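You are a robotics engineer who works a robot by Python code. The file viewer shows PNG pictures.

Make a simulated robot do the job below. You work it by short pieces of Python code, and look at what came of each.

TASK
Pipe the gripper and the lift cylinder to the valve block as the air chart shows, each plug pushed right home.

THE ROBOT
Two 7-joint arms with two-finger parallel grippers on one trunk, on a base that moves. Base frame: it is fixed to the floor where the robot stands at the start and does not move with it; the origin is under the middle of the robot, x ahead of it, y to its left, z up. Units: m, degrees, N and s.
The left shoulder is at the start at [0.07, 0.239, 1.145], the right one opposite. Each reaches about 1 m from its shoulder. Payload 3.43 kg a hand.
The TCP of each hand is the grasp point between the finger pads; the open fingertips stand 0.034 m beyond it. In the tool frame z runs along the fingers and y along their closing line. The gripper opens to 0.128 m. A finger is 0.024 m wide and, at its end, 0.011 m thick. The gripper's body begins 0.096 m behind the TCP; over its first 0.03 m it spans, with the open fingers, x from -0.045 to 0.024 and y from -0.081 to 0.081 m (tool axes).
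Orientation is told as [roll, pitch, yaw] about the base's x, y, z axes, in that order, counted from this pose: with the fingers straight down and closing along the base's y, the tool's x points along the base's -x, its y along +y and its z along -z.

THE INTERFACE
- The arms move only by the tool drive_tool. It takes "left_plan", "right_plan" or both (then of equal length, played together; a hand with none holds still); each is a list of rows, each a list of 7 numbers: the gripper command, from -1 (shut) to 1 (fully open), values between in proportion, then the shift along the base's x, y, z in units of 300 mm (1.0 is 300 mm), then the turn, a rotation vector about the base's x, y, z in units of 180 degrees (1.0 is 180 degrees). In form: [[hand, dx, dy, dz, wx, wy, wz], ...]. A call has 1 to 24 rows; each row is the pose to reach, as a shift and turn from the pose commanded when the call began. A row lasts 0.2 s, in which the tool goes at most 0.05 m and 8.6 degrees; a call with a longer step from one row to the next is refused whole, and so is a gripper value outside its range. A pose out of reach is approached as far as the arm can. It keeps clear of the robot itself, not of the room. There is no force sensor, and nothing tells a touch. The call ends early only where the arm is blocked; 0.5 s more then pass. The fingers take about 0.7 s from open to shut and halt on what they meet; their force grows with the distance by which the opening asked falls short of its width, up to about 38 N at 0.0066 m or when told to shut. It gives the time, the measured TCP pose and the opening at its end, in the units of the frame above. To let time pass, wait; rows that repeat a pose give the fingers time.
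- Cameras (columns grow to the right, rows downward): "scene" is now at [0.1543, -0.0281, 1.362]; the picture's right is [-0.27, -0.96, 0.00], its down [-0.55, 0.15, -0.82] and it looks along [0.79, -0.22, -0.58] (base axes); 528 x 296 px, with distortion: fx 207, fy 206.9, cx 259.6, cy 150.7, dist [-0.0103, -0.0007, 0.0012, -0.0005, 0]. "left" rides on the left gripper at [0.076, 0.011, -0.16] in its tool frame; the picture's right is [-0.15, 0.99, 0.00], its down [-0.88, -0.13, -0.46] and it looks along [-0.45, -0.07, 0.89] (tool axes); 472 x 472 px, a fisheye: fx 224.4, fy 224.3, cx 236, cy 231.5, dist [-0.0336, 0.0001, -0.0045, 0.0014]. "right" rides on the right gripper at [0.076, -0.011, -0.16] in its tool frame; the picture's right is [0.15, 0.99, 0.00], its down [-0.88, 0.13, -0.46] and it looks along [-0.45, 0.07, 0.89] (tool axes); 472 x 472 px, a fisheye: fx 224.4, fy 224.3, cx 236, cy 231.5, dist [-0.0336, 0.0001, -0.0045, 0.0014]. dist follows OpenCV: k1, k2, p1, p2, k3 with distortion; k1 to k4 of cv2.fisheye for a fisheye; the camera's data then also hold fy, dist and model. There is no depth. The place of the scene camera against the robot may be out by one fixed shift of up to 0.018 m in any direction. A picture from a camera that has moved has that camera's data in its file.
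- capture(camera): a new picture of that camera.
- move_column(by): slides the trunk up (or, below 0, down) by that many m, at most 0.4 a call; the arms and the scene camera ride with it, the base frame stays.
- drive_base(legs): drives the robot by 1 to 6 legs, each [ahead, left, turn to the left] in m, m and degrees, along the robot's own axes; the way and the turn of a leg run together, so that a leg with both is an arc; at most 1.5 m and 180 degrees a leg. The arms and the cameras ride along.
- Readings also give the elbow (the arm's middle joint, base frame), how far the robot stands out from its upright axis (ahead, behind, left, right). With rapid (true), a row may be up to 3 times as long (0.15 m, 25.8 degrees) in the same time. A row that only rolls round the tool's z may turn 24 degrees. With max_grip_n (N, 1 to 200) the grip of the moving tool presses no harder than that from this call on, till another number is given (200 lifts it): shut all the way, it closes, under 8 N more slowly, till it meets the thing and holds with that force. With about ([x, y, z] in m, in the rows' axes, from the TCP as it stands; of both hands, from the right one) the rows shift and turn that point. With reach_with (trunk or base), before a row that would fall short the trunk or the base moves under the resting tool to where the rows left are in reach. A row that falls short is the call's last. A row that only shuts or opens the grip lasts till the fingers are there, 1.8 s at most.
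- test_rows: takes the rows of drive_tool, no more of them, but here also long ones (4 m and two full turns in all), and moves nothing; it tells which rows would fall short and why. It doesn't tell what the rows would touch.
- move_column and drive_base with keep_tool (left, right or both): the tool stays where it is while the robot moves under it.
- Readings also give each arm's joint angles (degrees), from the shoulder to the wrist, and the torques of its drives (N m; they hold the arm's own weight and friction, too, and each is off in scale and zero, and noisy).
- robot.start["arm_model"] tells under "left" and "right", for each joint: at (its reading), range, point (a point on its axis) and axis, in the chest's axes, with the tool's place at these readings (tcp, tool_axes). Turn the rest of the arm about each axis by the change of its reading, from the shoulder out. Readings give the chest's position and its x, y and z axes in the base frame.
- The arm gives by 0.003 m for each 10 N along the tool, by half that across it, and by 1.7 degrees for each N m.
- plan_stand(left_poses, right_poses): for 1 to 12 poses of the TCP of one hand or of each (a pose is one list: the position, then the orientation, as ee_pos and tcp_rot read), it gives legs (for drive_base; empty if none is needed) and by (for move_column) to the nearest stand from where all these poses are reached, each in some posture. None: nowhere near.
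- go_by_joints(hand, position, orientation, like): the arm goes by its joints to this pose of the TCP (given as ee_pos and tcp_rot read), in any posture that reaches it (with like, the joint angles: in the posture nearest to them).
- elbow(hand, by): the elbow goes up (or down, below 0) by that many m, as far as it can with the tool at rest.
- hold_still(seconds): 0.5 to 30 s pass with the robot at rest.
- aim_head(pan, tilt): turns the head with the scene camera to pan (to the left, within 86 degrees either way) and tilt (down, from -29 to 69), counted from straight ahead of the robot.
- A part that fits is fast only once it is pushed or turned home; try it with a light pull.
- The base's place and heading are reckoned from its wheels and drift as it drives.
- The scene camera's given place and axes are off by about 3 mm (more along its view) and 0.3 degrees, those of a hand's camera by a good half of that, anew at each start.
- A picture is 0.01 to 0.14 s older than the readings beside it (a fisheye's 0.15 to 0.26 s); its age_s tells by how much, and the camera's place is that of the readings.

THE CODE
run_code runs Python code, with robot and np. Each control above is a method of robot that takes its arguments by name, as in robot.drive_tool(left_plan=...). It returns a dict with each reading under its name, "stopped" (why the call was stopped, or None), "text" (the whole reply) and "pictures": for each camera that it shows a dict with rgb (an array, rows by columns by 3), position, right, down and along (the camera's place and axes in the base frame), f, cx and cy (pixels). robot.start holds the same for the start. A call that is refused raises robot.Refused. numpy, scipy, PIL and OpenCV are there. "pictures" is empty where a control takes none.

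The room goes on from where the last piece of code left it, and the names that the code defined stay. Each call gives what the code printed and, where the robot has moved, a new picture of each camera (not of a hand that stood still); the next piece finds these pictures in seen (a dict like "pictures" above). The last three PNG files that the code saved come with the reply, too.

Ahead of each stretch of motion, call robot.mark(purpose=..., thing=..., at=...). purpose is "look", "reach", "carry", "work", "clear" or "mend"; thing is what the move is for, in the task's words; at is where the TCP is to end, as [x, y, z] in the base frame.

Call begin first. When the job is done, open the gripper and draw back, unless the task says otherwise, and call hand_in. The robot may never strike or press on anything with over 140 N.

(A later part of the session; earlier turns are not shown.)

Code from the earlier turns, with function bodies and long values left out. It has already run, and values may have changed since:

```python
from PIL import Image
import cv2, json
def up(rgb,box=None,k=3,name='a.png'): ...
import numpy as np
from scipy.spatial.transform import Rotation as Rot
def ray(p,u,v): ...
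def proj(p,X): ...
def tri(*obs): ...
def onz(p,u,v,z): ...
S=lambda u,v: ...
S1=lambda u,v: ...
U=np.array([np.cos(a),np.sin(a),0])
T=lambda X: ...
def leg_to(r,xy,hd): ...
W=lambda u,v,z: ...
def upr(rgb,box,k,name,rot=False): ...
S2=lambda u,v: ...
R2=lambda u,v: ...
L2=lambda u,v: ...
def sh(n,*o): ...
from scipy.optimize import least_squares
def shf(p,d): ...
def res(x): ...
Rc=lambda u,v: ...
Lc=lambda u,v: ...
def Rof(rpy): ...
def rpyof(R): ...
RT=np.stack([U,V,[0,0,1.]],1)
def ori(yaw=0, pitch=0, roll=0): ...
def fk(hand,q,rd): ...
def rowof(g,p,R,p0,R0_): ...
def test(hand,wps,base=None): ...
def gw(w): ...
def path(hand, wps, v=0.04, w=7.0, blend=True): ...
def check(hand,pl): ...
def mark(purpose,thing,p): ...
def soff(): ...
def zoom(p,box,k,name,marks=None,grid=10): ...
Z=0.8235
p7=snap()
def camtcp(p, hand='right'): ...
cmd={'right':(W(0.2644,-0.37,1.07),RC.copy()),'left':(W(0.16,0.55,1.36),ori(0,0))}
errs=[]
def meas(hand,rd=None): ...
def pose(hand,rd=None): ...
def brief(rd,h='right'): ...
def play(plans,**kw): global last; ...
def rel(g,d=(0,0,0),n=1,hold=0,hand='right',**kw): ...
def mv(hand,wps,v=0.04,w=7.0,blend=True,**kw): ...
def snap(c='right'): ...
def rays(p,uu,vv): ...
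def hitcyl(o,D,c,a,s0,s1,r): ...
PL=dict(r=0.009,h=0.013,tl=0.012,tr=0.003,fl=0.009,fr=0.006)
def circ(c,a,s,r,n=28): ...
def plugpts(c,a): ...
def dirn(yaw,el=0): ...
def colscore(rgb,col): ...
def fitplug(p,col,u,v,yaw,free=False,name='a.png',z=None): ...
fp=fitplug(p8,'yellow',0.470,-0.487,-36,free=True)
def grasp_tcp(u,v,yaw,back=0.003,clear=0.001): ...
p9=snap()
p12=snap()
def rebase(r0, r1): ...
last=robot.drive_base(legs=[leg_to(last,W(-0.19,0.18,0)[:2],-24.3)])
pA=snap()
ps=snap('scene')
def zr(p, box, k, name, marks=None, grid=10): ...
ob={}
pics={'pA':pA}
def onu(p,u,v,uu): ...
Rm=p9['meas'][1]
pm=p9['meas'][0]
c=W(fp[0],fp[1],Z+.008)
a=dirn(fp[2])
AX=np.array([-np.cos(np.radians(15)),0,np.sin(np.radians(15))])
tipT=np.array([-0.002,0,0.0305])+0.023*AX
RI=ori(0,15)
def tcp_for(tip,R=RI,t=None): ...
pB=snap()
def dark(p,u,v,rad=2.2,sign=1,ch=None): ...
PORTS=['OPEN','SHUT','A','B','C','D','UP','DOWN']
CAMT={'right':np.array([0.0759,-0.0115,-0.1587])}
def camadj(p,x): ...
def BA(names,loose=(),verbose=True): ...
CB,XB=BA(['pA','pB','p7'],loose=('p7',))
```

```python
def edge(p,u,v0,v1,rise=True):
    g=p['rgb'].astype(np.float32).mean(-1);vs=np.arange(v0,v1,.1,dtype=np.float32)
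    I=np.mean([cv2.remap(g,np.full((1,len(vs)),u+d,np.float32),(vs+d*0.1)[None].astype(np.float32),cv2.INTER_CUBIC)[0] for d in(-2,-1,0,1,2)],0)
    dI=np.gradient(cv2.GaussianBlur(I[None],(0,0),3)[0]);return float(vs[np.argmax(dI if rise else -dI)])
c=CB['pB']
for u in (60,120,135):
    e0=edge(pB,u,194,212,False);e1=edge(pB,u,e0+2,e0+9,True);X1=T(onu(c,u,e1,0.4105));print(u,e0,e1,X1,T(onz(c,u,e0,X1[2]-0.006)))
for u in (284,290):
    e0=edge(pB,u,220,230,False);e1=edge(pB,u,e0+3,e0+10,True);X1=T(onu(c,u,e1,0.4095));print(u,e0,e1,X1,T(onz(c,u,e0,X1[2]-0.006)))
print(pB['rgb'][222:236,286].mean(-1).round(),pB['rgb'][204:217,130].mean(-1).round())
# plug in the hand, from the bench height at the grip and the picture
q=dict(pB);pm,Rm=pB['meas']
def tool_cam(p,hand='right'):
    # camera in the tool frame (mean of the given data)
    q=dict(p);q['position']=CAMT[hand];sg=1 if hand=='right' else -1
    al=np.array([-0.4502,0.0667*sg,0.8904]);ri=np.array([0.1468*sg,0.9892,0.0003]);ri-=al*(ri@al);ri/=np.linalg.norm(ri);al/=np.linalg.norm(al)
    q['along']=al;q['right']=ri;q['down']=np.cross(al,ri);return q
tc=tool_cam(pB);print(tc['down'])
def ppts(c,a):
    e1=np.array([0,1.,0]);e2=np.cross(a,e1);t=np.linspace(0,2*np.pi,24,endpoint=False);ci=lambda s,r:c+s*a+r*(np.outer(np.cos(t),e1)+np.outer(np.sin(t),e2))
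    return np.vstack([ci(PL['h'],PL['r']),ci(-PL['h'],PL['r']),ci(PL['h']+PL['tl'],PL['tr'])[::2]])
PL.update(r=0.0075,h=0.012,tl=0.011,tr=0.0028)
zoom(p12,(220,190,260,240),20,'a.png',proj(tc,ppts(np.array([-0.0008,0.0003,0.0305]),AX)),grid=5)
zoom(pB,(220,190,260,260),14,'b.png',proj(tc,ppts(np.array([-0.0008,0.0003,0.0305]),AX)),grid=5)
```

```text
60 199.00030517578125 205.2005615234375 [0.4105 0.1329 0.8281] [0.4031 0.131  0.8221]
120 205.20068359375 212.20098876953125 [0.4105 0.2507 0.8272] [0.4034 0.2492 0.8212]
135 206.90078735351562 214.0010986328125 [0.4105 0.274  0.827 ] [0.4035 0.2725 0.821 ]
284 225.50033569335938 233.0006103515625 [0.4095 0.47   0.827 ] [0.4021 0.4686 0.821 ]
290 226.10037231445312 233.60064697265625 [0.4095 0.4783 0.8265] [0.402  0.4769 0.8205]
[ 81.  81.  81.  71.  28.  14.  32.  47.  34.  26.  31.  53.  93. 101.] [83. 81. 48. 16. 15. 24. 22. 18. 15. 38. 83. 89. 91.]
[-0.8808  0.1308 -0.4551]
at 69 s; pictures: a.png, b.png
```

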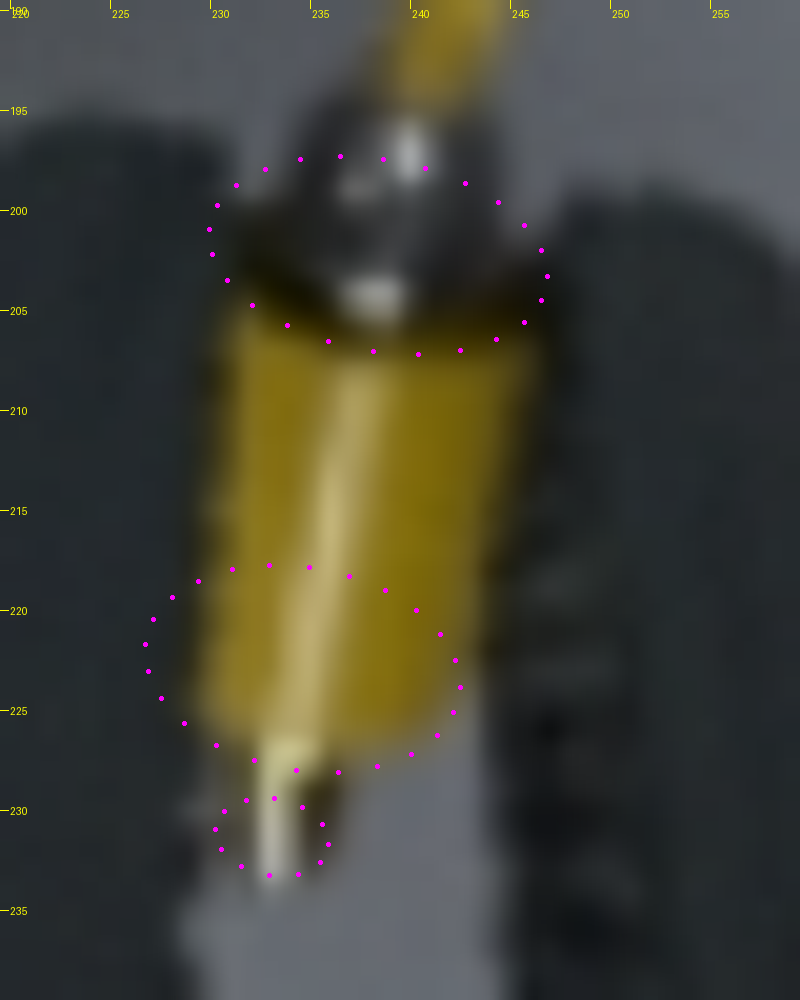

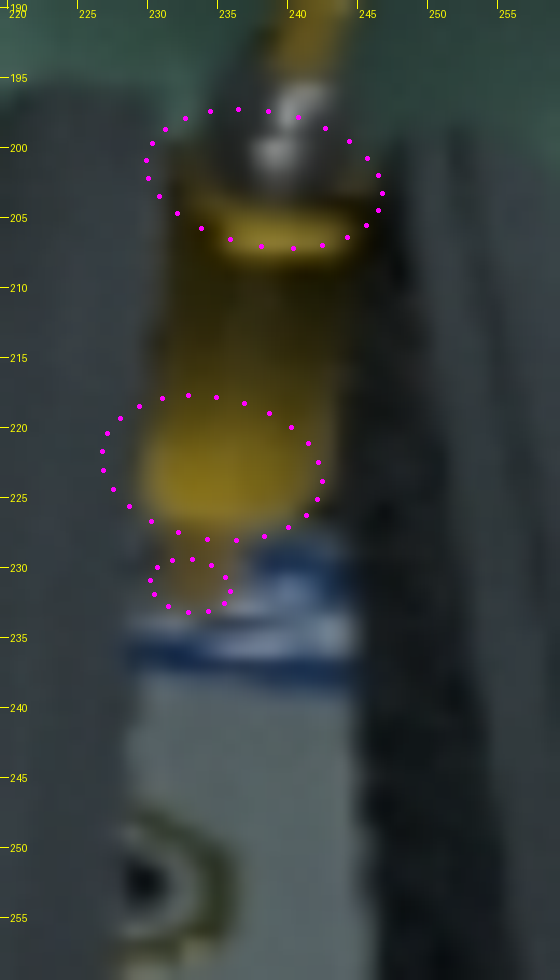

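```python
MODEL={k:v.copy() for k,v in XB.items()}
tip_px=(233.1,231.4)
tipB=T(onz(CB['pB'],*tip_px,0.8739-0.0007));print(tipB,XB['SHUT']-tipB)
d=XB['SHUT']-tipB;d[0]-=0.007
p_,R_=cmd['right'];Rn=ori(-0.2,15.4)
tipw=p_+R_@tipT+RT@d
mv('right',[(T(tipw-Rn@tipT),Rn)],v=0.008,blend=False)
pC=snap();pics['pC']=pC
zoom(pC,(215,205,260,260),18,'a.png',[tip_px],grid=5);zoom(pC,(30,180,170,280),10,'b.png',grid=5)
```

```text
[0.3773 0.4018 0.8732] [ 0.0307 -0.0003  0.0007]
right 3 every row is in reach
right T [0.3672 0.4004 0.9067] ypr [-0.3 14.8 -0.2] err mm [ 0.5  1.6 -0.7] [-0.2  0.6 -0.1] w 0.0138 q [69.6, -18.8, -117.1, 60.1, -114.8, 63.2, -86.7] tq [18.39, -4.93, 7.15, -1.2, -0.57, 0.09, 0.09] stop None t 70.5
at 70 s; pictures: scene, right, a.png, b.png
```

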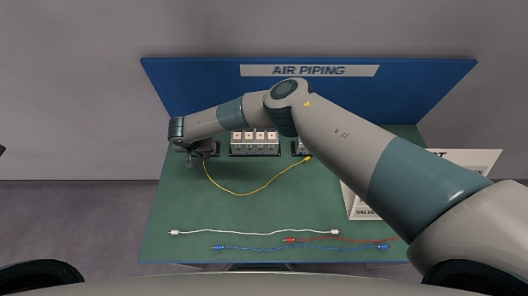

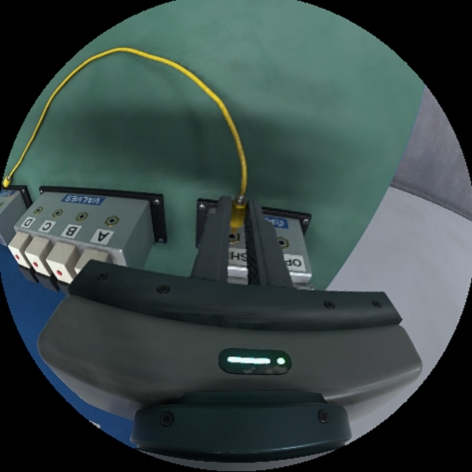

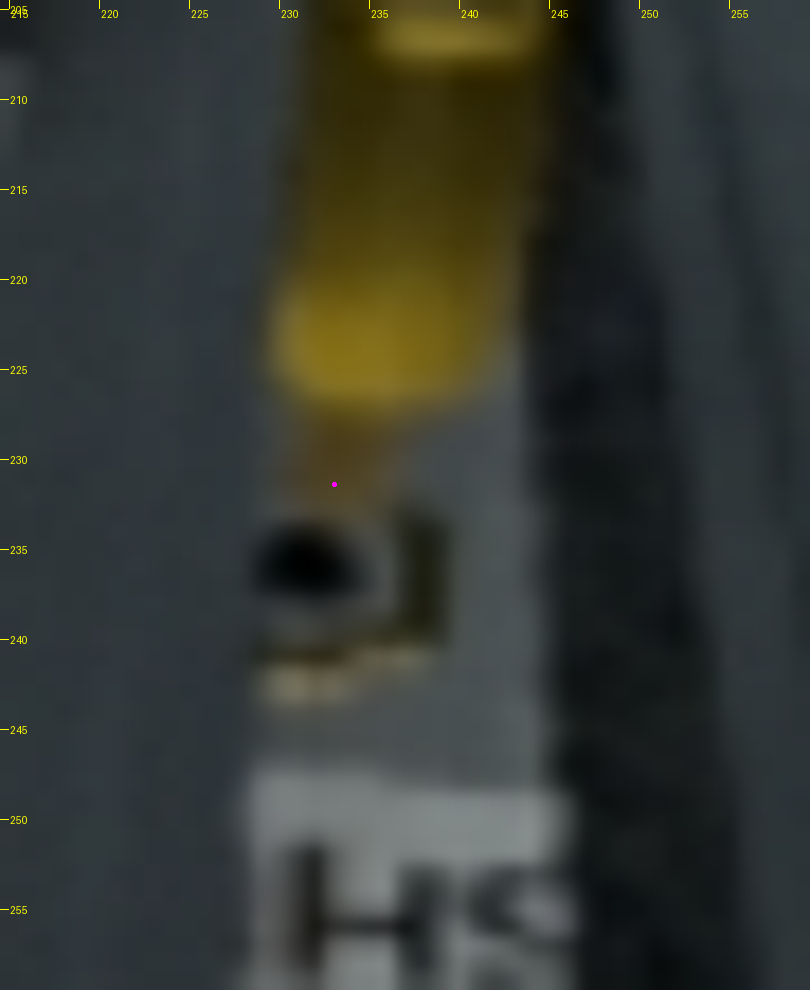

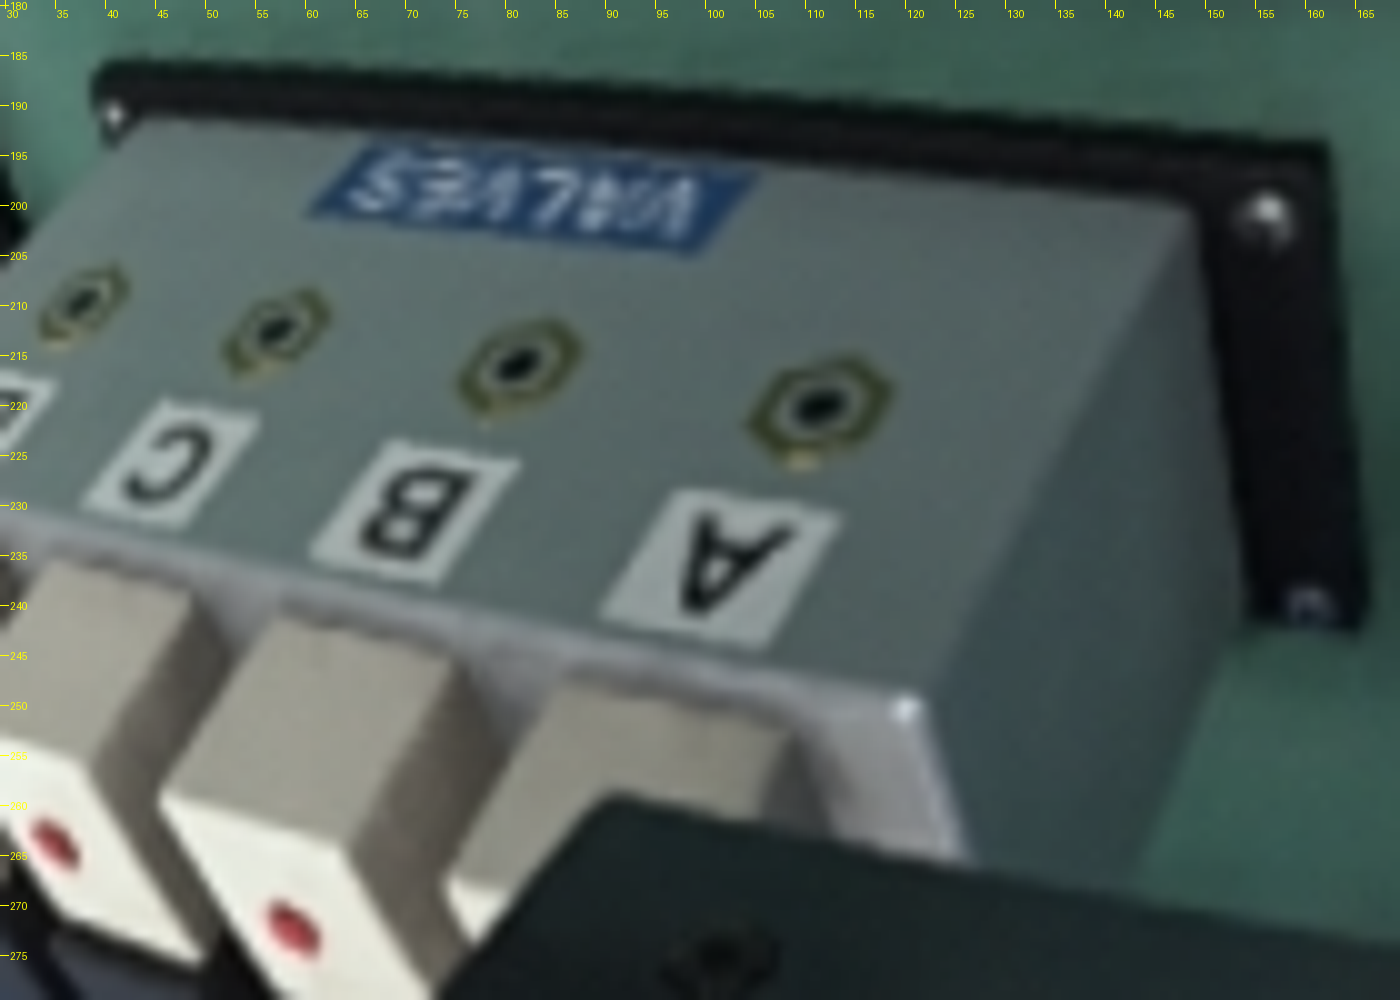

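```python
ob['pC']=dict(A=dark(pC,111.4,220.2),B=dark(pC,81.2,216),C=dark(pC,57.1,212.6),D=dark(pC,37.8,209.8),SHUT=(231.4,235.7),dC=(34.9,264),dB=(58.9,272.4),sV=(40.8,191),sV2=(156.1,201.4),vA1=(105.6,196.8),vA2=(99.4,205),vA3=(60,201),vA4=(66.3,193.3),pV=(39.8,185.4),pV2=(162.3,193.5),lA1=(113.8,230.8),lA2=(97.2,228.2),lB1=(81.7,225.5),lB2=(68.3,223.2),lC1=(55.6,221.1),lC2=(45.4,219.3))
for n in('pA','pB'):
    for k in('gl','pG'): ob[n].pop(k,None)
CB,XB=BA(['pA','pB','pC','p7'],loose=('p7',))
tipC=T(onz(CB['pC'],*tip_px,XB['SHUT'][2]));print(XB['SHUT']-tipC)
d=XB['SHUT']-tipC
mark('work','yellow plug into the gripper SHUT port',T(cmd['right'][0])+d+[0.011,0,0])
play({'right':[(-1,cmd['right'][0]+RT@np.array(x),cmd['right'][1]) for x in ([d[0]*.4,d[1],0],[d[0]*.8,d[1],0],[d[0]+.001,d[1],0],[d[0]+.004,d[1],0])]})
pD=snap();pics['pD']=pD
zoom(pD,(215,205,260,260),18,'a.png',[tip_px],grid=5)
def pnp(p,o,model,prior=True):
    ks=[k for k in o if k in model]
    def rs(x): return np.r_[((np.atleast_2d(proj(camadj(p,x),[W(*model[k]) for k in ks]))-[o[k] for k in ks])/0.25).ravel(),x[:3]/0.0025,x[3:]/0.003]
    f=least_squares(rs,np.zeros(6),x_scale=1e-3,loss='soft_l1');return camadj(p,f.x),f
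def auto(p,keys,model,c=None):
    o={}
    for k in keys:
        q=proj(c or p,W(*model[k]));o[k]=dark(p,*dark(p,*q,rad=3))
    c,f=pnp(p,o,model);print('pnp',(RT.T@f.x[:3]*1e3).round(1),np.degrees(RT.T@f.x[3:]).round(2),'res',(f.fun[:-6]*.25).round(1));return c,o
cD,oD=auto(pD,'ABCD',XB);print('port - tip',XB['SHUT']-T(onz(cD,*tip_px,XB['SHUT'][2])),proj(cD,W(*XB['SHUT'])))
```

```text
uf,zp,su,sz [ 0.409   0.874  -0.0048 -0.0002] [0.0025 0.0026 0.0037 0.002 ] rms 0.2552798785806111
pA [-0.2  0.4  0.2] [-0.02  0.04  0.12]
pB [ 0.4 -0.9 -0. ] [ 0.08 -0.04 -0.27]
pC [ 0.   0.4 -0.1] [-0.    0.01  0.06]
p7 [-2.8  0.  -0.4] [ 0.01 -0.01 -0.04]
A [0.4087 0.2649 0.874 ]; B [0.4089 0.2189 0.874 ]; C [0.4091 0.1727 0.874 ]; D [0.4094 0.1268 0.874 ]; DOWN [ 0.4103 -0.059   0.8741]; OPEN [0.4078 0.453  0.874 ]; SHUT [0.4081 0.4007 0.874 ]; UP [ 0.41   -0.0095  0.8741]; dA [0.4294 0.265  0.9451]; dB [0.4292 0.2188 0.9453]; dC [0.4293 0.1729 0.9455]; dD [0.4296 0.127  0.9452]; lA1 [0.4088 0.2755 0.8896]; lA2 [0.4092 0.2531 0.8894]; lB1 [0.4092 0.2293 0.8891]; lB2 [0.4083 0.2077 0.8903]; lC1 [0.4089 0.1831 0.89  ]; lC2 [0.4097 0.1603 0.8891]; pV [0.4051 0.0789 0.82  ]; pV2 [0.4039 0.3112 0.8192]; sG [0.4057 0.4887 0.8327]; sL [0.4114 0.0248 0.8269]; sV [0.41   0.0883 0.8288]; sV2 [0.4096 0.3055 0.8291]; vA1 [0.4071 0.2344 0.8339]; vA2 [0.4086 0.2336 0.85  ]; vA3 [0.4096 0.1582 0.8493]; vA4 [0.4087 0.1581 0.8318]; 
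[ 0.0063 -0.0008  0.    ]
right T [0.3741 0.4002 0.9074] ypr [-0.1 14.8 -0.2] err mm [-2.9  2.3  0. ] [-0.2  0.6  0.1] w 0.0138 q [69.5, -18.9, -116.9, 58.4, -114.0, 62.8, -88.5] tq [19.92, -4.12, 7.4, -3.3, -1.39, 0.15, -0.04] stop None t 71.6
pnp [ 0.1 -0.   0.2] [-0.01 -0.    0.01] res [ 0.  -0.1 -0.   0.1 -0.   0.1  0.  -0. ]
port - tip [-0.0021  0.0005  0.    ] [233.8358 229.929 ]
at 72 s; pictures: scene, right, a.png
```

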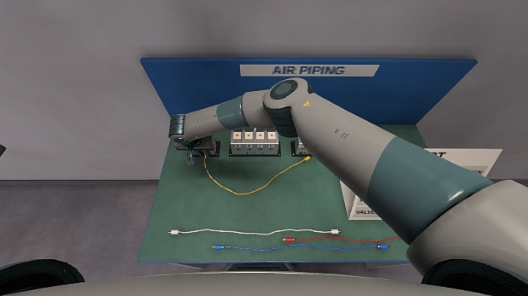

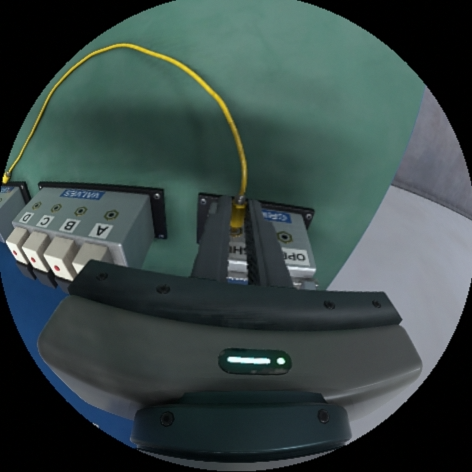

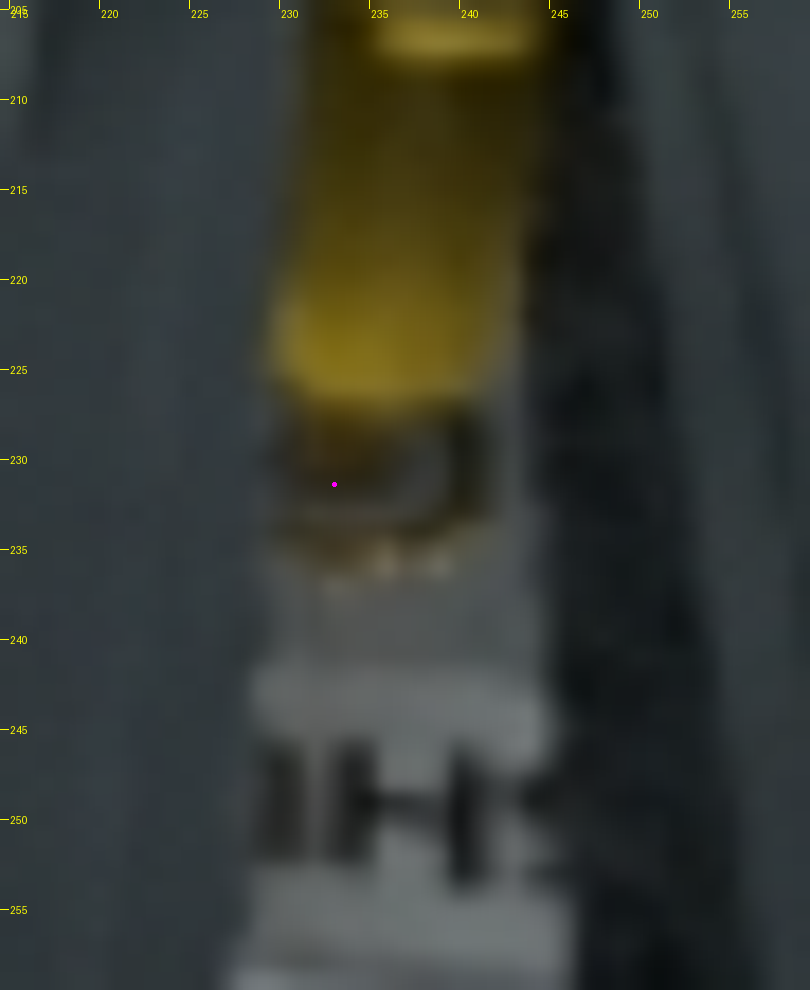

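```python
def jac(hand,rd):
    q=np.array(rd[hand+'_joint angles']);p,R,_=fk(hand,q,rd);J=[]
    for i in range(7):
        q2=q.copy();q2[i]+=0.1;p2,R2_,_=fk(hand,q2,rd);J.append(RT.T@((p2+R2_@tipT)-(p+R@tipT))/np.radians(0.1))
    return np.array(J)
def force(hand,t0,rd=None):
    rd=rd or last;J=jac(hand,rd);w=1/np.array([1,1,.7,.7,.25,.25,.1]);dt=np.array(rd[hand+'_joint torques'])-t0
    return np.linalg.lstsq(J*w[:,None],dt*w,rcond=None)[0].round(1)
tq0=np.array([18.5,-4.8,7.4,-1.25,-0.45,0.13,0.04]);print('F',force('right',tq0))
def enh(p,box,k=14,lo=15,hi=130):
    a=p['rgb'][box[1]:box[3],box[0]:box[2]].astype(np.float32);a=np.clip((a-lo)/(hi-lo),0,1)**0.8*255
    return np.clip(cv2.resize(a,None,fx=k,fy=k,interpolation=cv2.INTER_CUBIC),0,255).astype(np.uint8)
rel(None,(0.004,0,0),2);print('F',force('right',tq0))
pE=snap();cE,oE=auto(pE,'ABCD',XB);print('port - tip',XB['SHUT']-T(onz(cE,*tip_px,XB['SHUT'][2])))
Image.fromarray(np.hstack([enh(p,(222,195,254,255)) for p in(pC,pD,pE)])).save('a.png')
```

```text
F [ 4.   0.5 -0.6]
right T [0.3775 0.3992 0.9072] ypr [-0.1 14.7 -0.1] err mm [-3.5  1.3 -0.2] [-0.1  0.7  0.1] w 0.0138 q [69.4, -18.9, -116.7, 57.7, -113.7, 62.6, -89.2] tq [21.25, -2.26, 6.89, -4.17, -1.6, 0.25, -0.03] stop None t 72.3
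F [ 5.8 -0.2 -1.1]
pnp [-0.4 -0.2 -0.2] [-0.03  0.01  0.03] res [-0.  -0.1  0.   0.  -0.1  0.1  0.   0. ]
port - tip [-0.0043  0.0002  0.    ]
at 72 s; pictures: scene, a.png
```

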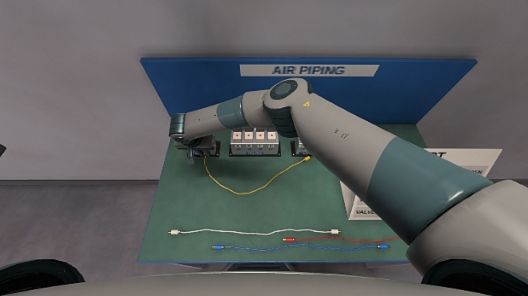

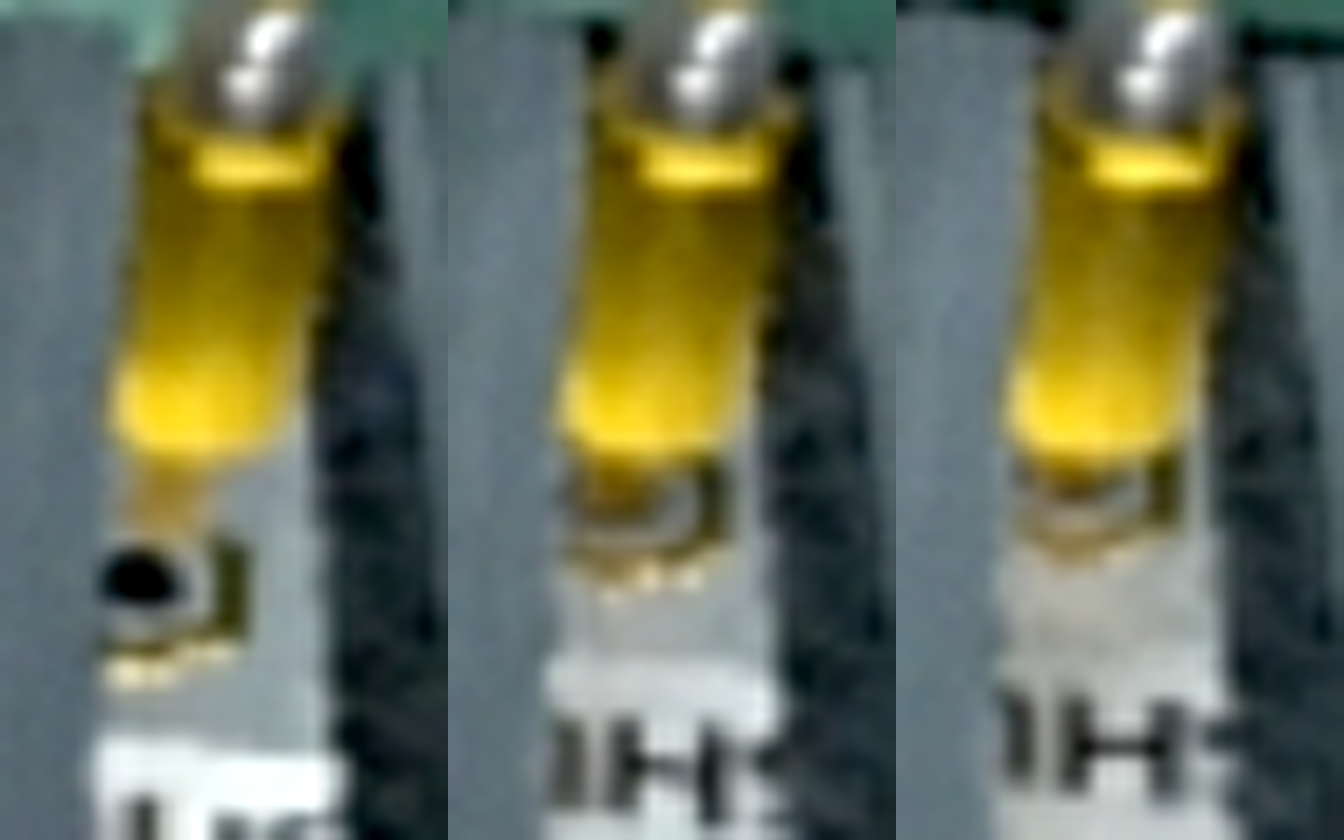

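```python
def state(port,keys,tq,hand='right',model=None,px=None):
    model=model or XB;p=snap(hand);c,o=auto(p,keys,model);print('port - tip',(model[port]-T(onz(c,*(px or tip_px),model[port][2])))*1e3,'F',force(hand,tq));return p
rel(None,(0.010,0,0),4)
pF=state('SHUT','ABCD',tq0)
Image.fromarray(np.hstack([enh(p,(222,190,254,250)) for p in(pD,pE,pF)])).save('a.png')
```

```text
right T [0.3847 0.3996 0.9076] ypr [-0.2 14.3 -0.2] err mm [-6.2  1.7  0.2] [-0.2  1.1 -0.1] w 0.0138 q [69.1, -19.4, -116.2, 55.1, -112.4, 62.4, -91.8] tq [24.27, -2.42, 6.69, -6.56, -4.05, -0.46, 0.0] stop None t 73.5
pnp [2.1 0.  0.1] [-0.   -0.03  0.05] res [-0.  -0.1  0.   0.  -0.   0.   0.1 -0. ]
port - tip [-11.5254   0.4871   0.    ] F [14.2  2.7 -1.9]
at 73 s; pictures: scene, right, a.png
```

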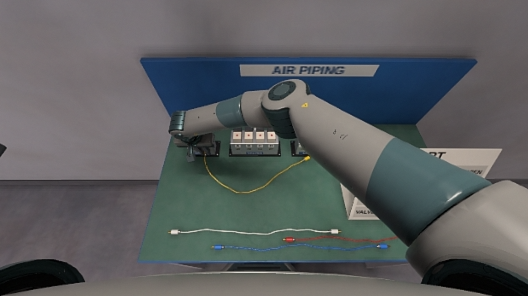

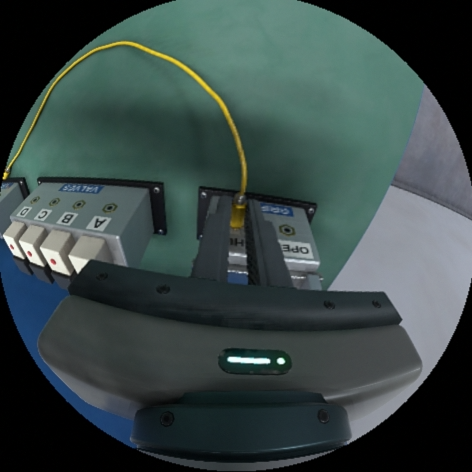

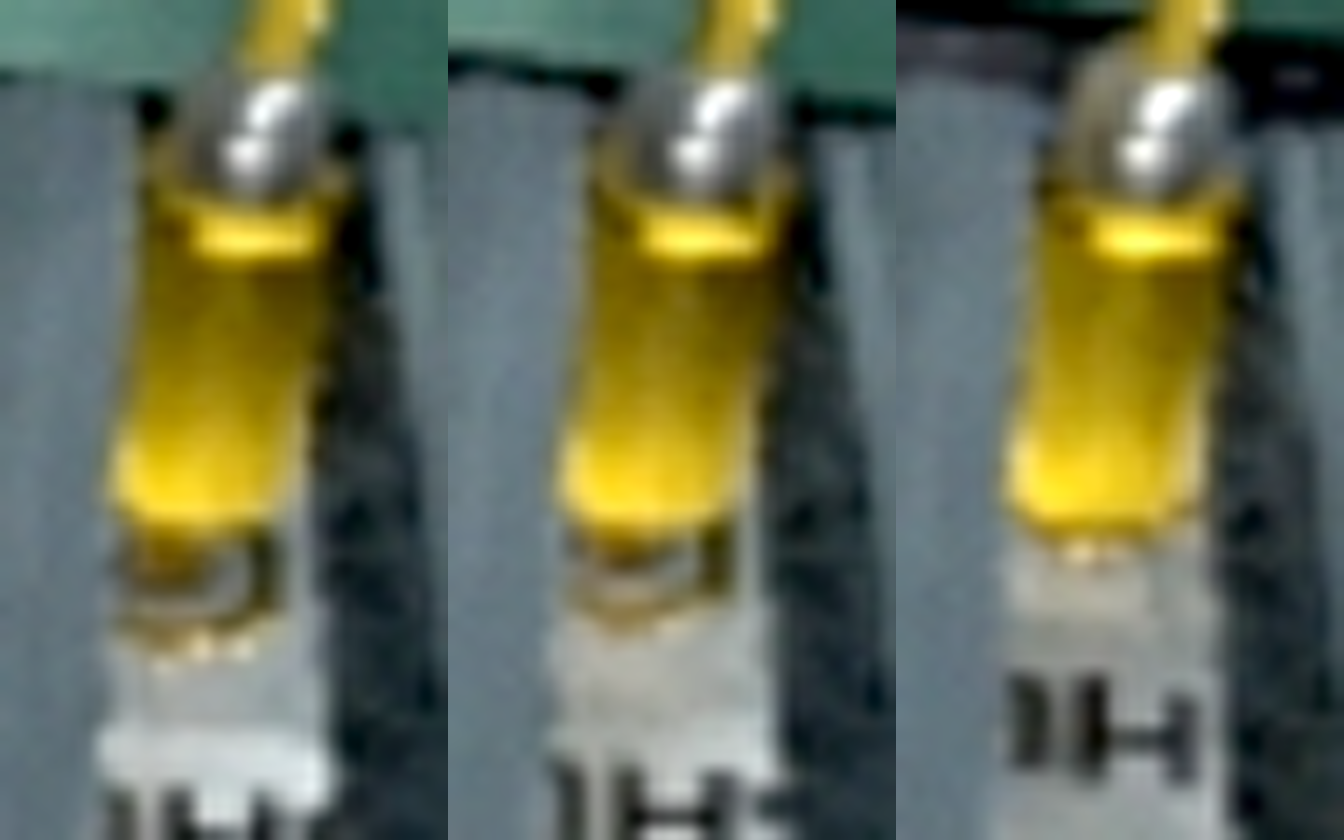

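```python
rel(None,(0.005,0,0),2)
pG=state('SHUT','ABCD',tq0)
Image.fromarray(np.hstack([enh(p,(222,190,254,250)) for p in(pF,pG)])).save('a.png')
```

```text
right T [0.3852 0.3997 0.9077] ypr [-0.2 13.5 -0.4] err mm [-10.7   1.8   0.3] [-0.4  1.9  0. ] w 0.0138 q [68.8, -19.7, -115.8, 53.6, -111.3, 62.5, -93.6] tq [29.0, -0.24, 7.57, -11.97, -7.19, -1.1, -0.07] stop None t 74.1
pnp [ 1.  -0.6  0.2] [ 0.01 -0.01  0.01] res [-0. -0. -0.  0. -0.  0.  0. -0.]
port - tip [-11.9949   0.5794   0.    ] F [26.6  4.9 -2.4]
at 74 s; pictures: scene, a.png
```

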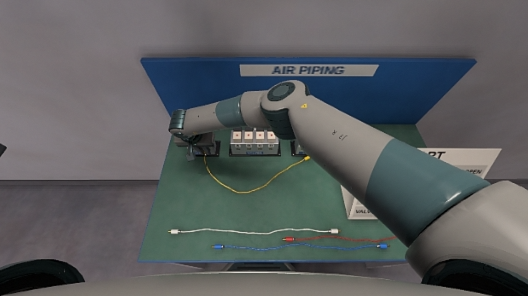

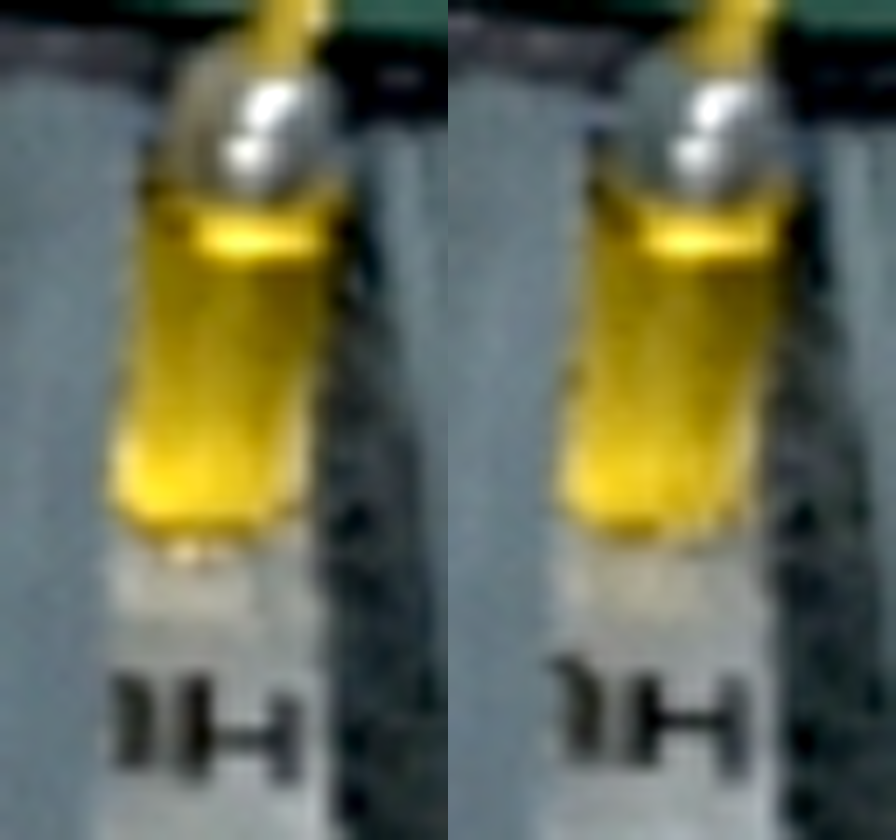

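```python
rel(None,(-0.0145,0,0),3)
pH=state('SHUT','ABCD',tq0)
Image.fromarray(np.hstack([enh(p,(222,190,254,250)) for p in(pG,pH)])).save('a.png')
```

```text
right T [0.382  0.4004 0.9077] ypr [-0.1 15.  -0.1] err mm [0.5 2.4 0.3] [-0.1  0.4  0.1] w 0.0138 q [69.5, -19.0, -116.9, 57.2, -114.0, 62.3, -89.4] tq [17.81, -5.84, 7.11, 1.01, 0.86, 0.43, 0.12] stop None t 75.2
pnp [ 1.4 -0.4 -0.8] [ 0.06 -0.01 -0.01] res [-0.1  0.   0.1  0.  -0.  -0.   0.  -0. ]
port - tip [-12.0278   0.2325   0.    ] F [-5.7 -1.8  2.6]
at 75 s; pictures: scene, left, a.png
```

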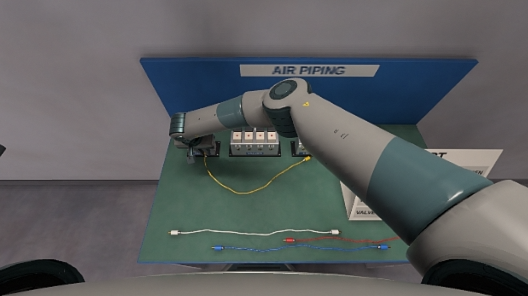

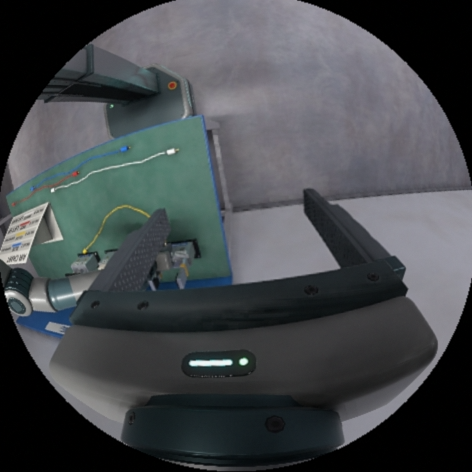

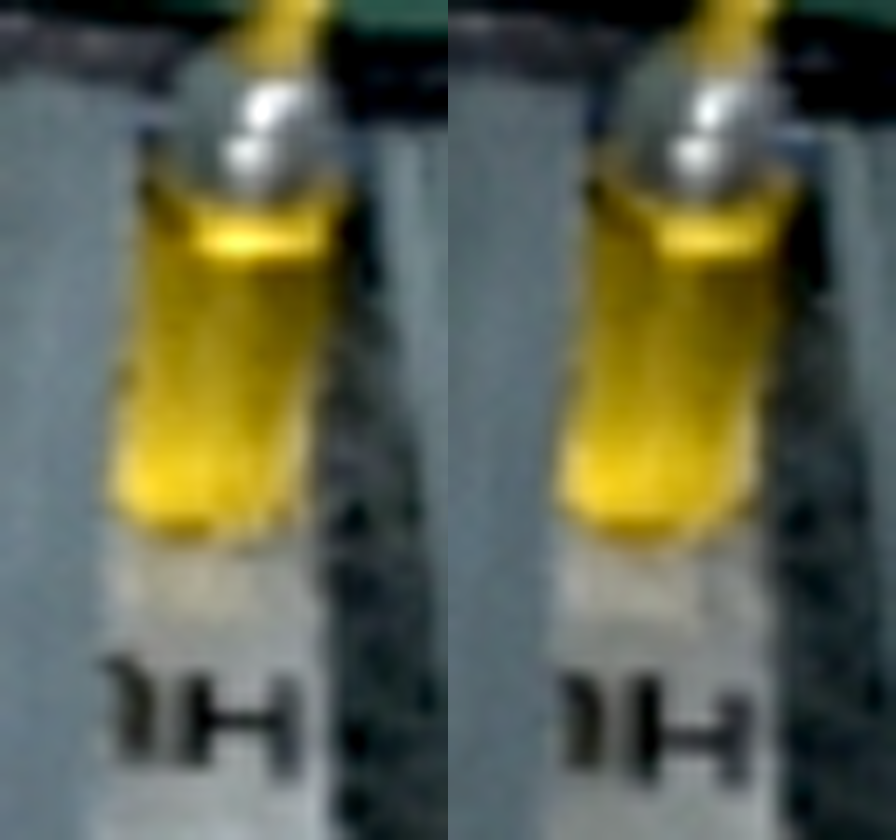

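```python
rel(None,(-0.003,0,0),1,1)
pI=state('SHUT','ABCD',tq0)
```

```text
right T [0.3816 0.4003 0.9075] ypr [-0.1 15.6  0.1] err mm [3.1 2.4 0.1] [ 0.1 -0.2  0.1] w 0.0138 q [69.6, -18.8, -117.1, 57.9, -114.6, 62.3, -88.5] tq [15.68, -7.33, 7.02, 3.47, 2.54, 0.69, 0.1] stop None t 75.6
pnp [ 1.1 -0.   0.1] [ 0.04 -0.01 -0.01] res [-0.   0.   0.   0.1 -0.  -0.   0.  -0. ]
port - tip [-12.0806   0.2947   0.    ] F [-12.5  -3.3   4. ]
at 76 s; pictures: scene
```

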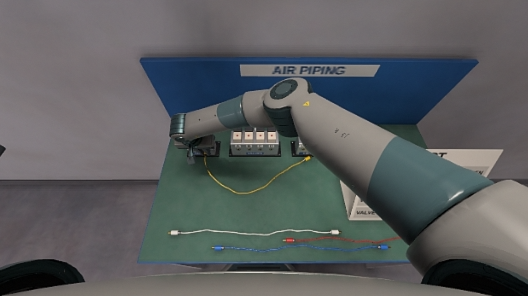

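```python
cH,_=auto(pH,'ABCD',XB);tipH=onz(cH,*tip_px,XB['SHUT'][2]);Cm=np.array([cH['right'],cH['down'],cH['along']]);TIPC=Cm@(tipH-cH['position']);print('tip in camera',TIPC,'cam above port',cH['position'][2]-XB['SHUT'][2])
p_=T(cmd['right'][0]);R_=cmd['right'][1]
mark('clear','yellow plug in the gripper SHUT port',p_+[-0.02,0,0.06])
rel(gw(0.032),(0.004,0,0),1,1)
pJ=snap()
mark('reach','yellow tube, free end',(0.352,0.03,0.86))
mv('right',[(p_+[-0.012,0,0.045],R_,None,0.025),((0.33,0.25,0.98),ori(0,20),gw(0.01)),((0.325,0.04,0.93),ori(0,25),-1)])
pK=snap();zoom(pK,(150,130,330,270),8,'a.png');zoom(pJ,(205,185,275,255),12,'b.png')
```

```text
pnp [ 1.4 -0.4 -0.8] [ 0.06 -0.01 -0.01] res [-0.1  0.   0.1  0.  -0.  -0.   0.  -0. ]
tip in camera [-0.0029 -0.0001  0.225 ] cam above port 0.16679812831419916
right T [0.3815 0.3998 0.9079] ypr [-0.  14.9 -0.1] err mm [-1.   1.9  0.5] [-0.1  0.5  0.2] w 0.0325 q [69.4, -19.0, -116.8, 57.3, -113.8, 62.3, -89.4] tq [19.34, -4.5, 6.94, -0.87, -0.53, 0.18, 0.03] stop None t 76.7
right 12 every row is in reach
right T [0.3247 0.042  0.9295] ypr [ 0.  24.6  0.3] err mm [-0.3  2.  -0.5] [0.3 0.4 0. ] w 0.0001 q [77.0, 27.2, -128.1, 116.2, -150.8, 66.6, -64.3] tq [17.51, 0.54, 6.7, 1.93, -0.51, 0.35, 0.05] stop None t 79.6
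at 80 s; pictures: scene, right, a.png, b.png
```

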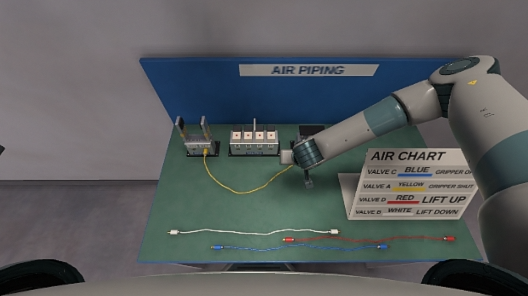

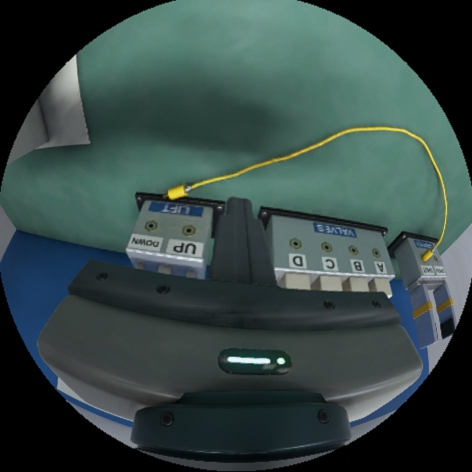

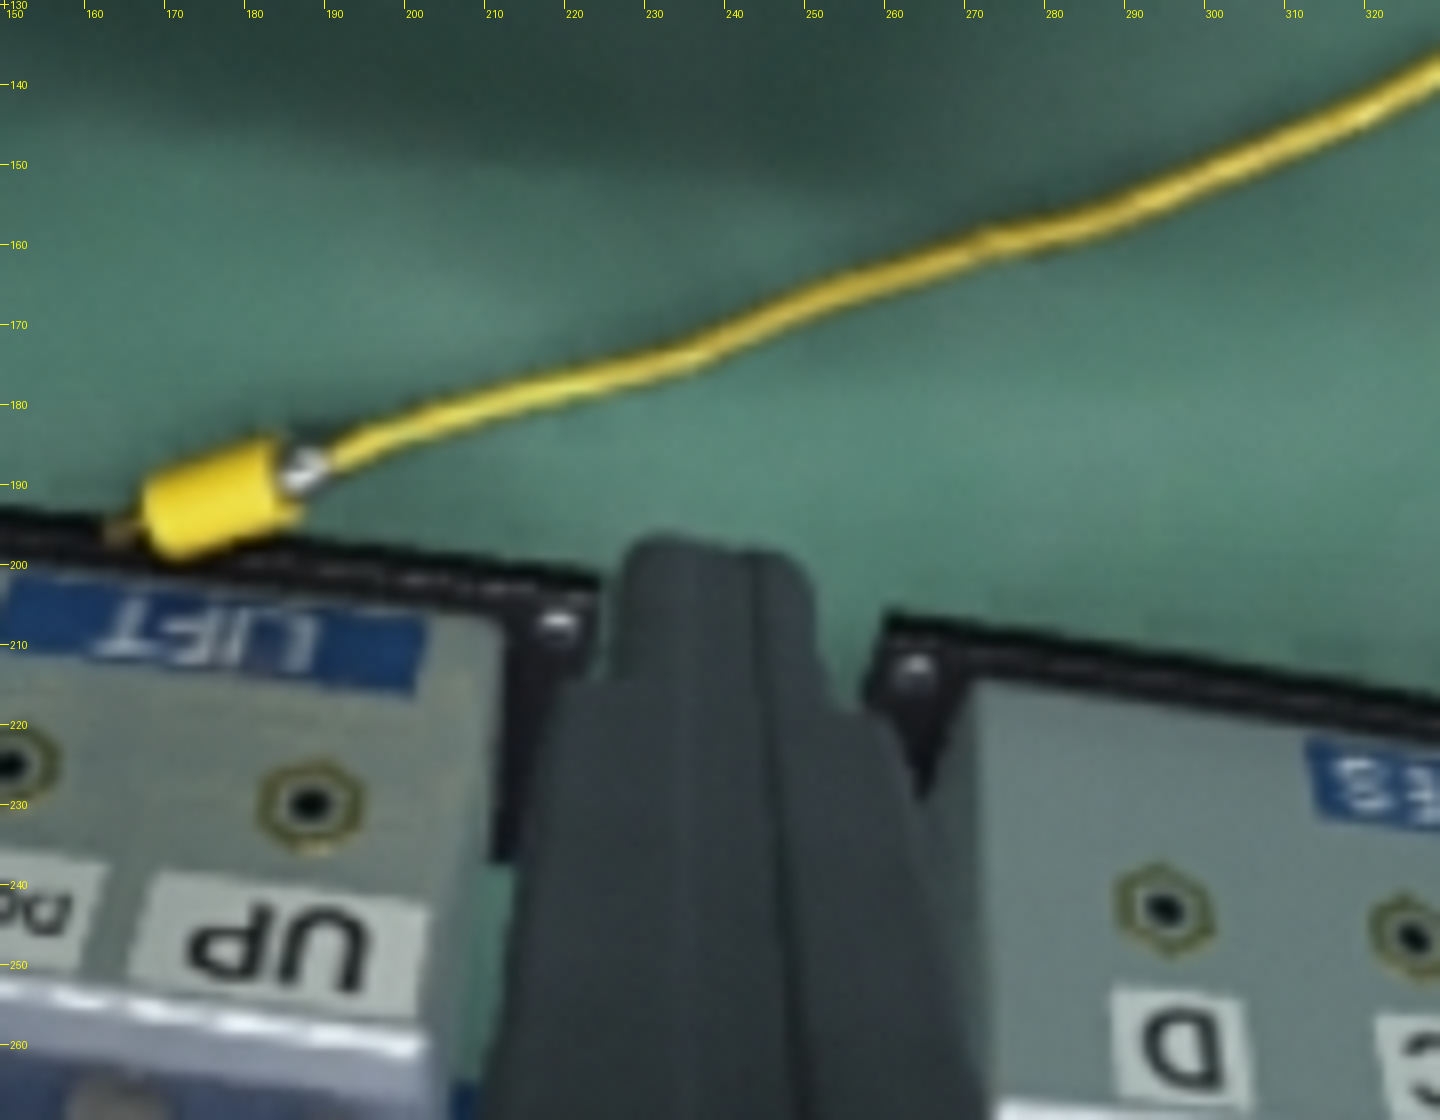

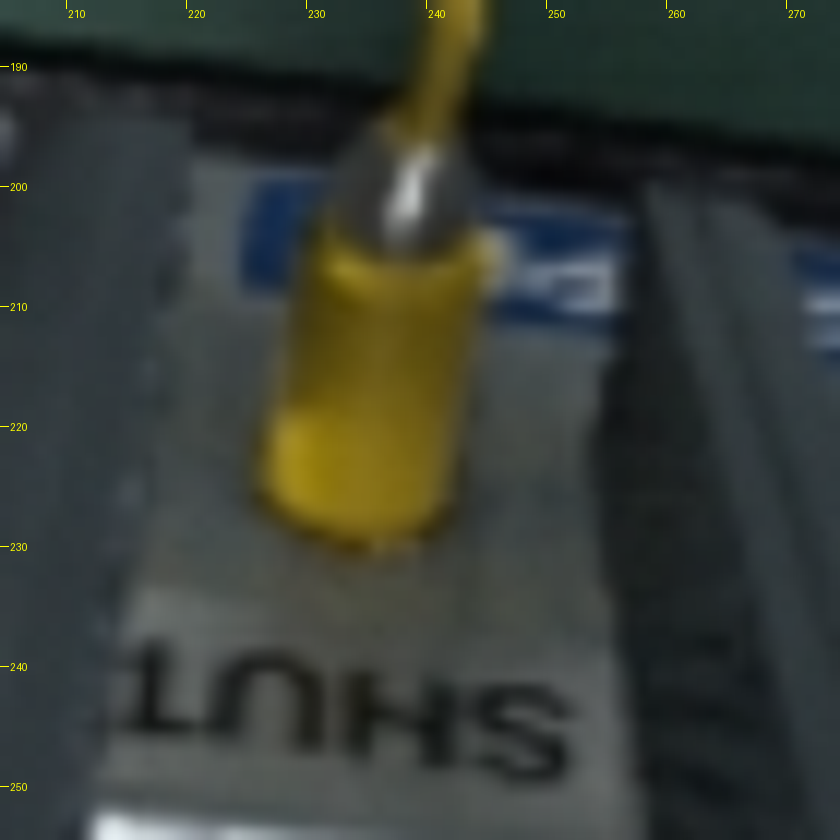

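```python
pics['pK']=pK;pics['pH']=pH
ob['pK']={k:dark(pK,*v) for k,v in dict(UP=(188.2,230),DOWN=(150.5,225),D=(294.8,243),C=(326.1,246.6),B=(353.5,249.7),A=(376,252)).items()}
ob['pK'].update(sL=(219.2,208.3),sV=(264,213.6),pV=(260.3,205.5),vA3=(314.5,231.3),vA4=(312.8,221.3))
ob['pH']={k:v for k,v in auto(pH,'ABCD',XB)[1].items()};ob['pH']['OPEN']=dark(pH,*dark(pH,*proj(cH,W(*XB['OPEN'])),rad=3))
ob['pA']['UP']=dark(pA,70.3,209.9,rad=1.5);ob['pA']['DOWN']=dark(pA,56.2,209.2,rad=1.5)
print(ob['pK'],ob['pH'])
CB,XB=BA(['pA','pB','pC','pH','pK','p7'],loose=('p7',))
c=CB['pK']
for u in (200,285,320):
    e0=edge(pK,u,190+ (u-200)*.12,204+(u-200)*.13,False);e1=edge(pK,u,e0+3,e0+9,True);X1=T(onu(c,u,e1,XB['D'][0]+.0015));print(u,e0,e1,X1)
for n,(u,v) in dict(plug=(176,192),fer=(187.5,188.3),t1=(220,178),t2=(236,174),t3=(255,166),t4=(290,156)).items(): print(n,T(onz(c,u,v,Z+.004)))
print(np.mean(errs[:4]+errs[-2:],0))
```

```text
pnp [ 1.4 -0.4 -0.8] [ 0.06 -0.01 -0.01] res [-0.1  0.   0.1  0.  -0.  -0.   0.  -0. ]
{'UP': (188.33, 230.09), 'DOWN': (150.62, 225.26), 'D': (295.28, 243.17), 'C': (326.28, 246.9), 'B': (353.2, 250.0), 'A': (376.0, 252.57), 'sL': (219.2, 208.3), 'sV': (264, 213.6), 'pV': (260.3, 205.5), 'vA3': (314.5, 231.3), 'vA4': (312.8, 221.3)} {'A': (108.86, 207.1), 'B': (77.81, 203.76), 'C': (53.24, 201.27), 'D': (33.83, 199.39), 'OPEN': (286.99, 229.31)}
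uf,zp,su,sz [ 0.4076  0.8749 -0.0052  0.0004] [0.0012 0.0013 0.0028 0.0018] rms 0.29386180035500037
pA [-0.9  0.6  0.4] [-0.04  0.06  0.12]
pB [-0.1 -0.7  0.2] [ 0.03 -0.   -0.34]
pC [-0.5  0.5  0.1] [-0.05  0.07  0.02]
pH [ 0.5 -0.3 -0.6] [ 0.04 -0.   -0.02]
pK [ 1.2  0.2 -0.1] [-0.01 -0.06 -0.1 ]
p7 [-4.2  0.8  0.1] [-0.09 -0.06  0.06]
A [0.4072 0.2653 0.8749]; B [0.4075 0.2193 0.8749]; C [0.4077 0.1733 0.8749]; D [0.408  0.1274 0.8748]; DOWN [ 0.4089 -0.0586  0.8748]; OPEN [0.4063 0.4528 0.875 ]; SHUT [0.4065 0.4006 0.875 ]; UP [ 0.4087 -0.0088  0.8748]; dA [0.4283 0.2652 0.9455]; dB [0.4283 0.219  0.9457]; dC [0.4284 0.173  0.9457]; dD [0.4289 0.1271 0.9453]; lA1 [0.4075 0.2758 0.8902]; lA2 [0.408  0.2534 0.89  ]; lB1 [0.408  0.2296 0.8897]; lB2 [0.4071 0.2081 0.8909]; lC1 [0.4077 0.1835 0.8906]; lC2 [0.4085 0.1607 0.8897]; pV [0.4031 0.0805 0.8215]; pV2 [0.4023 0.3115 0.8205]; sG [0.4019 0.4867 0.8368]; sL [0.411  0.0252 0.8287]; sV [0.4097 0.0875 0.8286]; sV2 [0.4086 0.3055 0.8296]; vA1 [0.4058 0.2347 0.8347]; vA2 [0.4073 0.234  0.8508]; vA3 [0.4079 0.1592 0.8505]; vA4 [0.4069 0.1591 0.833 ]; 
200 197.90048217773438 205.20074462890625 [ 0.4095 -0.0014  0.8295]
285 209.5005645751953 216.1007843017578 [0.4095 0.1177 0.8283]
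320 215.10064697265625 221.40084838867188 [0.4095 0.1733 0.828 ]
plug [ 0.3917 -0.0347  0.8275]
fer [ 0.3829 -0.0187  0.8275]
t1 [0.3598 0.0218 0.8275]
t2 [0.3505 0.0402 0.8275]
t3 [0.3349 0.0601 0.8275]
t4 [0.313  0.0958 0.8275]
[-0.0009  0.002  -0.0003 -0.0285  0.5013  0.1317]
at 80 s; pictures: none, as the robot has not moved
```

```python
cmd['right']=(cmd['right'][0]+RT@np.array([-0.0003,0.002,-0.0003]),cmd['right'][1]);errs.clear()
cH=CB['pH'];tipH=onz(cH,*tip_px,XB['SHUT'][2]);TIPC=np.array([cH['right'],cH['down'],cH['along']])@(tipH-cH['position']);HCAM=cH['position'][2]-XB['SHUT'][2];print(TIPC,HCAM)
Z=0.823
mv('right',[((0.362,0.04,0.875),ori(0,25),None,0.025),((0.366,0.04,0.8592),ori(0,25),None,0.01)],blend=False)
mark('work','yellow tube, free end',(0.235,0.02,0.8592))
mv('right',[((0.235,0.02,0.8592),ori(0,25))],v=0.016)
pL=snap();zoom(pL,(130,160,310,290),7,'a.png')
```

```text
[-0.0029 -0.0001  0.2239] 0.16605098347677927
right 5 every row is in reach
right T [0.3647 0.0395 0.8592] ypr [ 0.  24.6  0.1] err mm [-1.3 -0.5  0. ] [0.1 0.4 0. ] w 0.0001 q [69.6, 26.0, -124.9, 101.5, -152.1, 58.8, -71.0] tq [17.41, 2.02, 7.05, 1.33, -0.75, 0.26, 0.08] stop None t 80.9
right 9 every row is in reach
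right T [0.2348 0.0179 0.8612] ypr [-0.1 24.4 -0.3] err mm [-0.2 -2.1  2. ] [-0.3  0.6 -0.1] w 0.0001 q [74.7, 19.1, -146.7, 118.7, -164.4, 68.1, -41.4] tq [16.34, 0.83, 4.97, 2.96, -0.43, 0.36, -0.04] stop None t 83.5
at 84 s; pictures: scene, right, a.png
```

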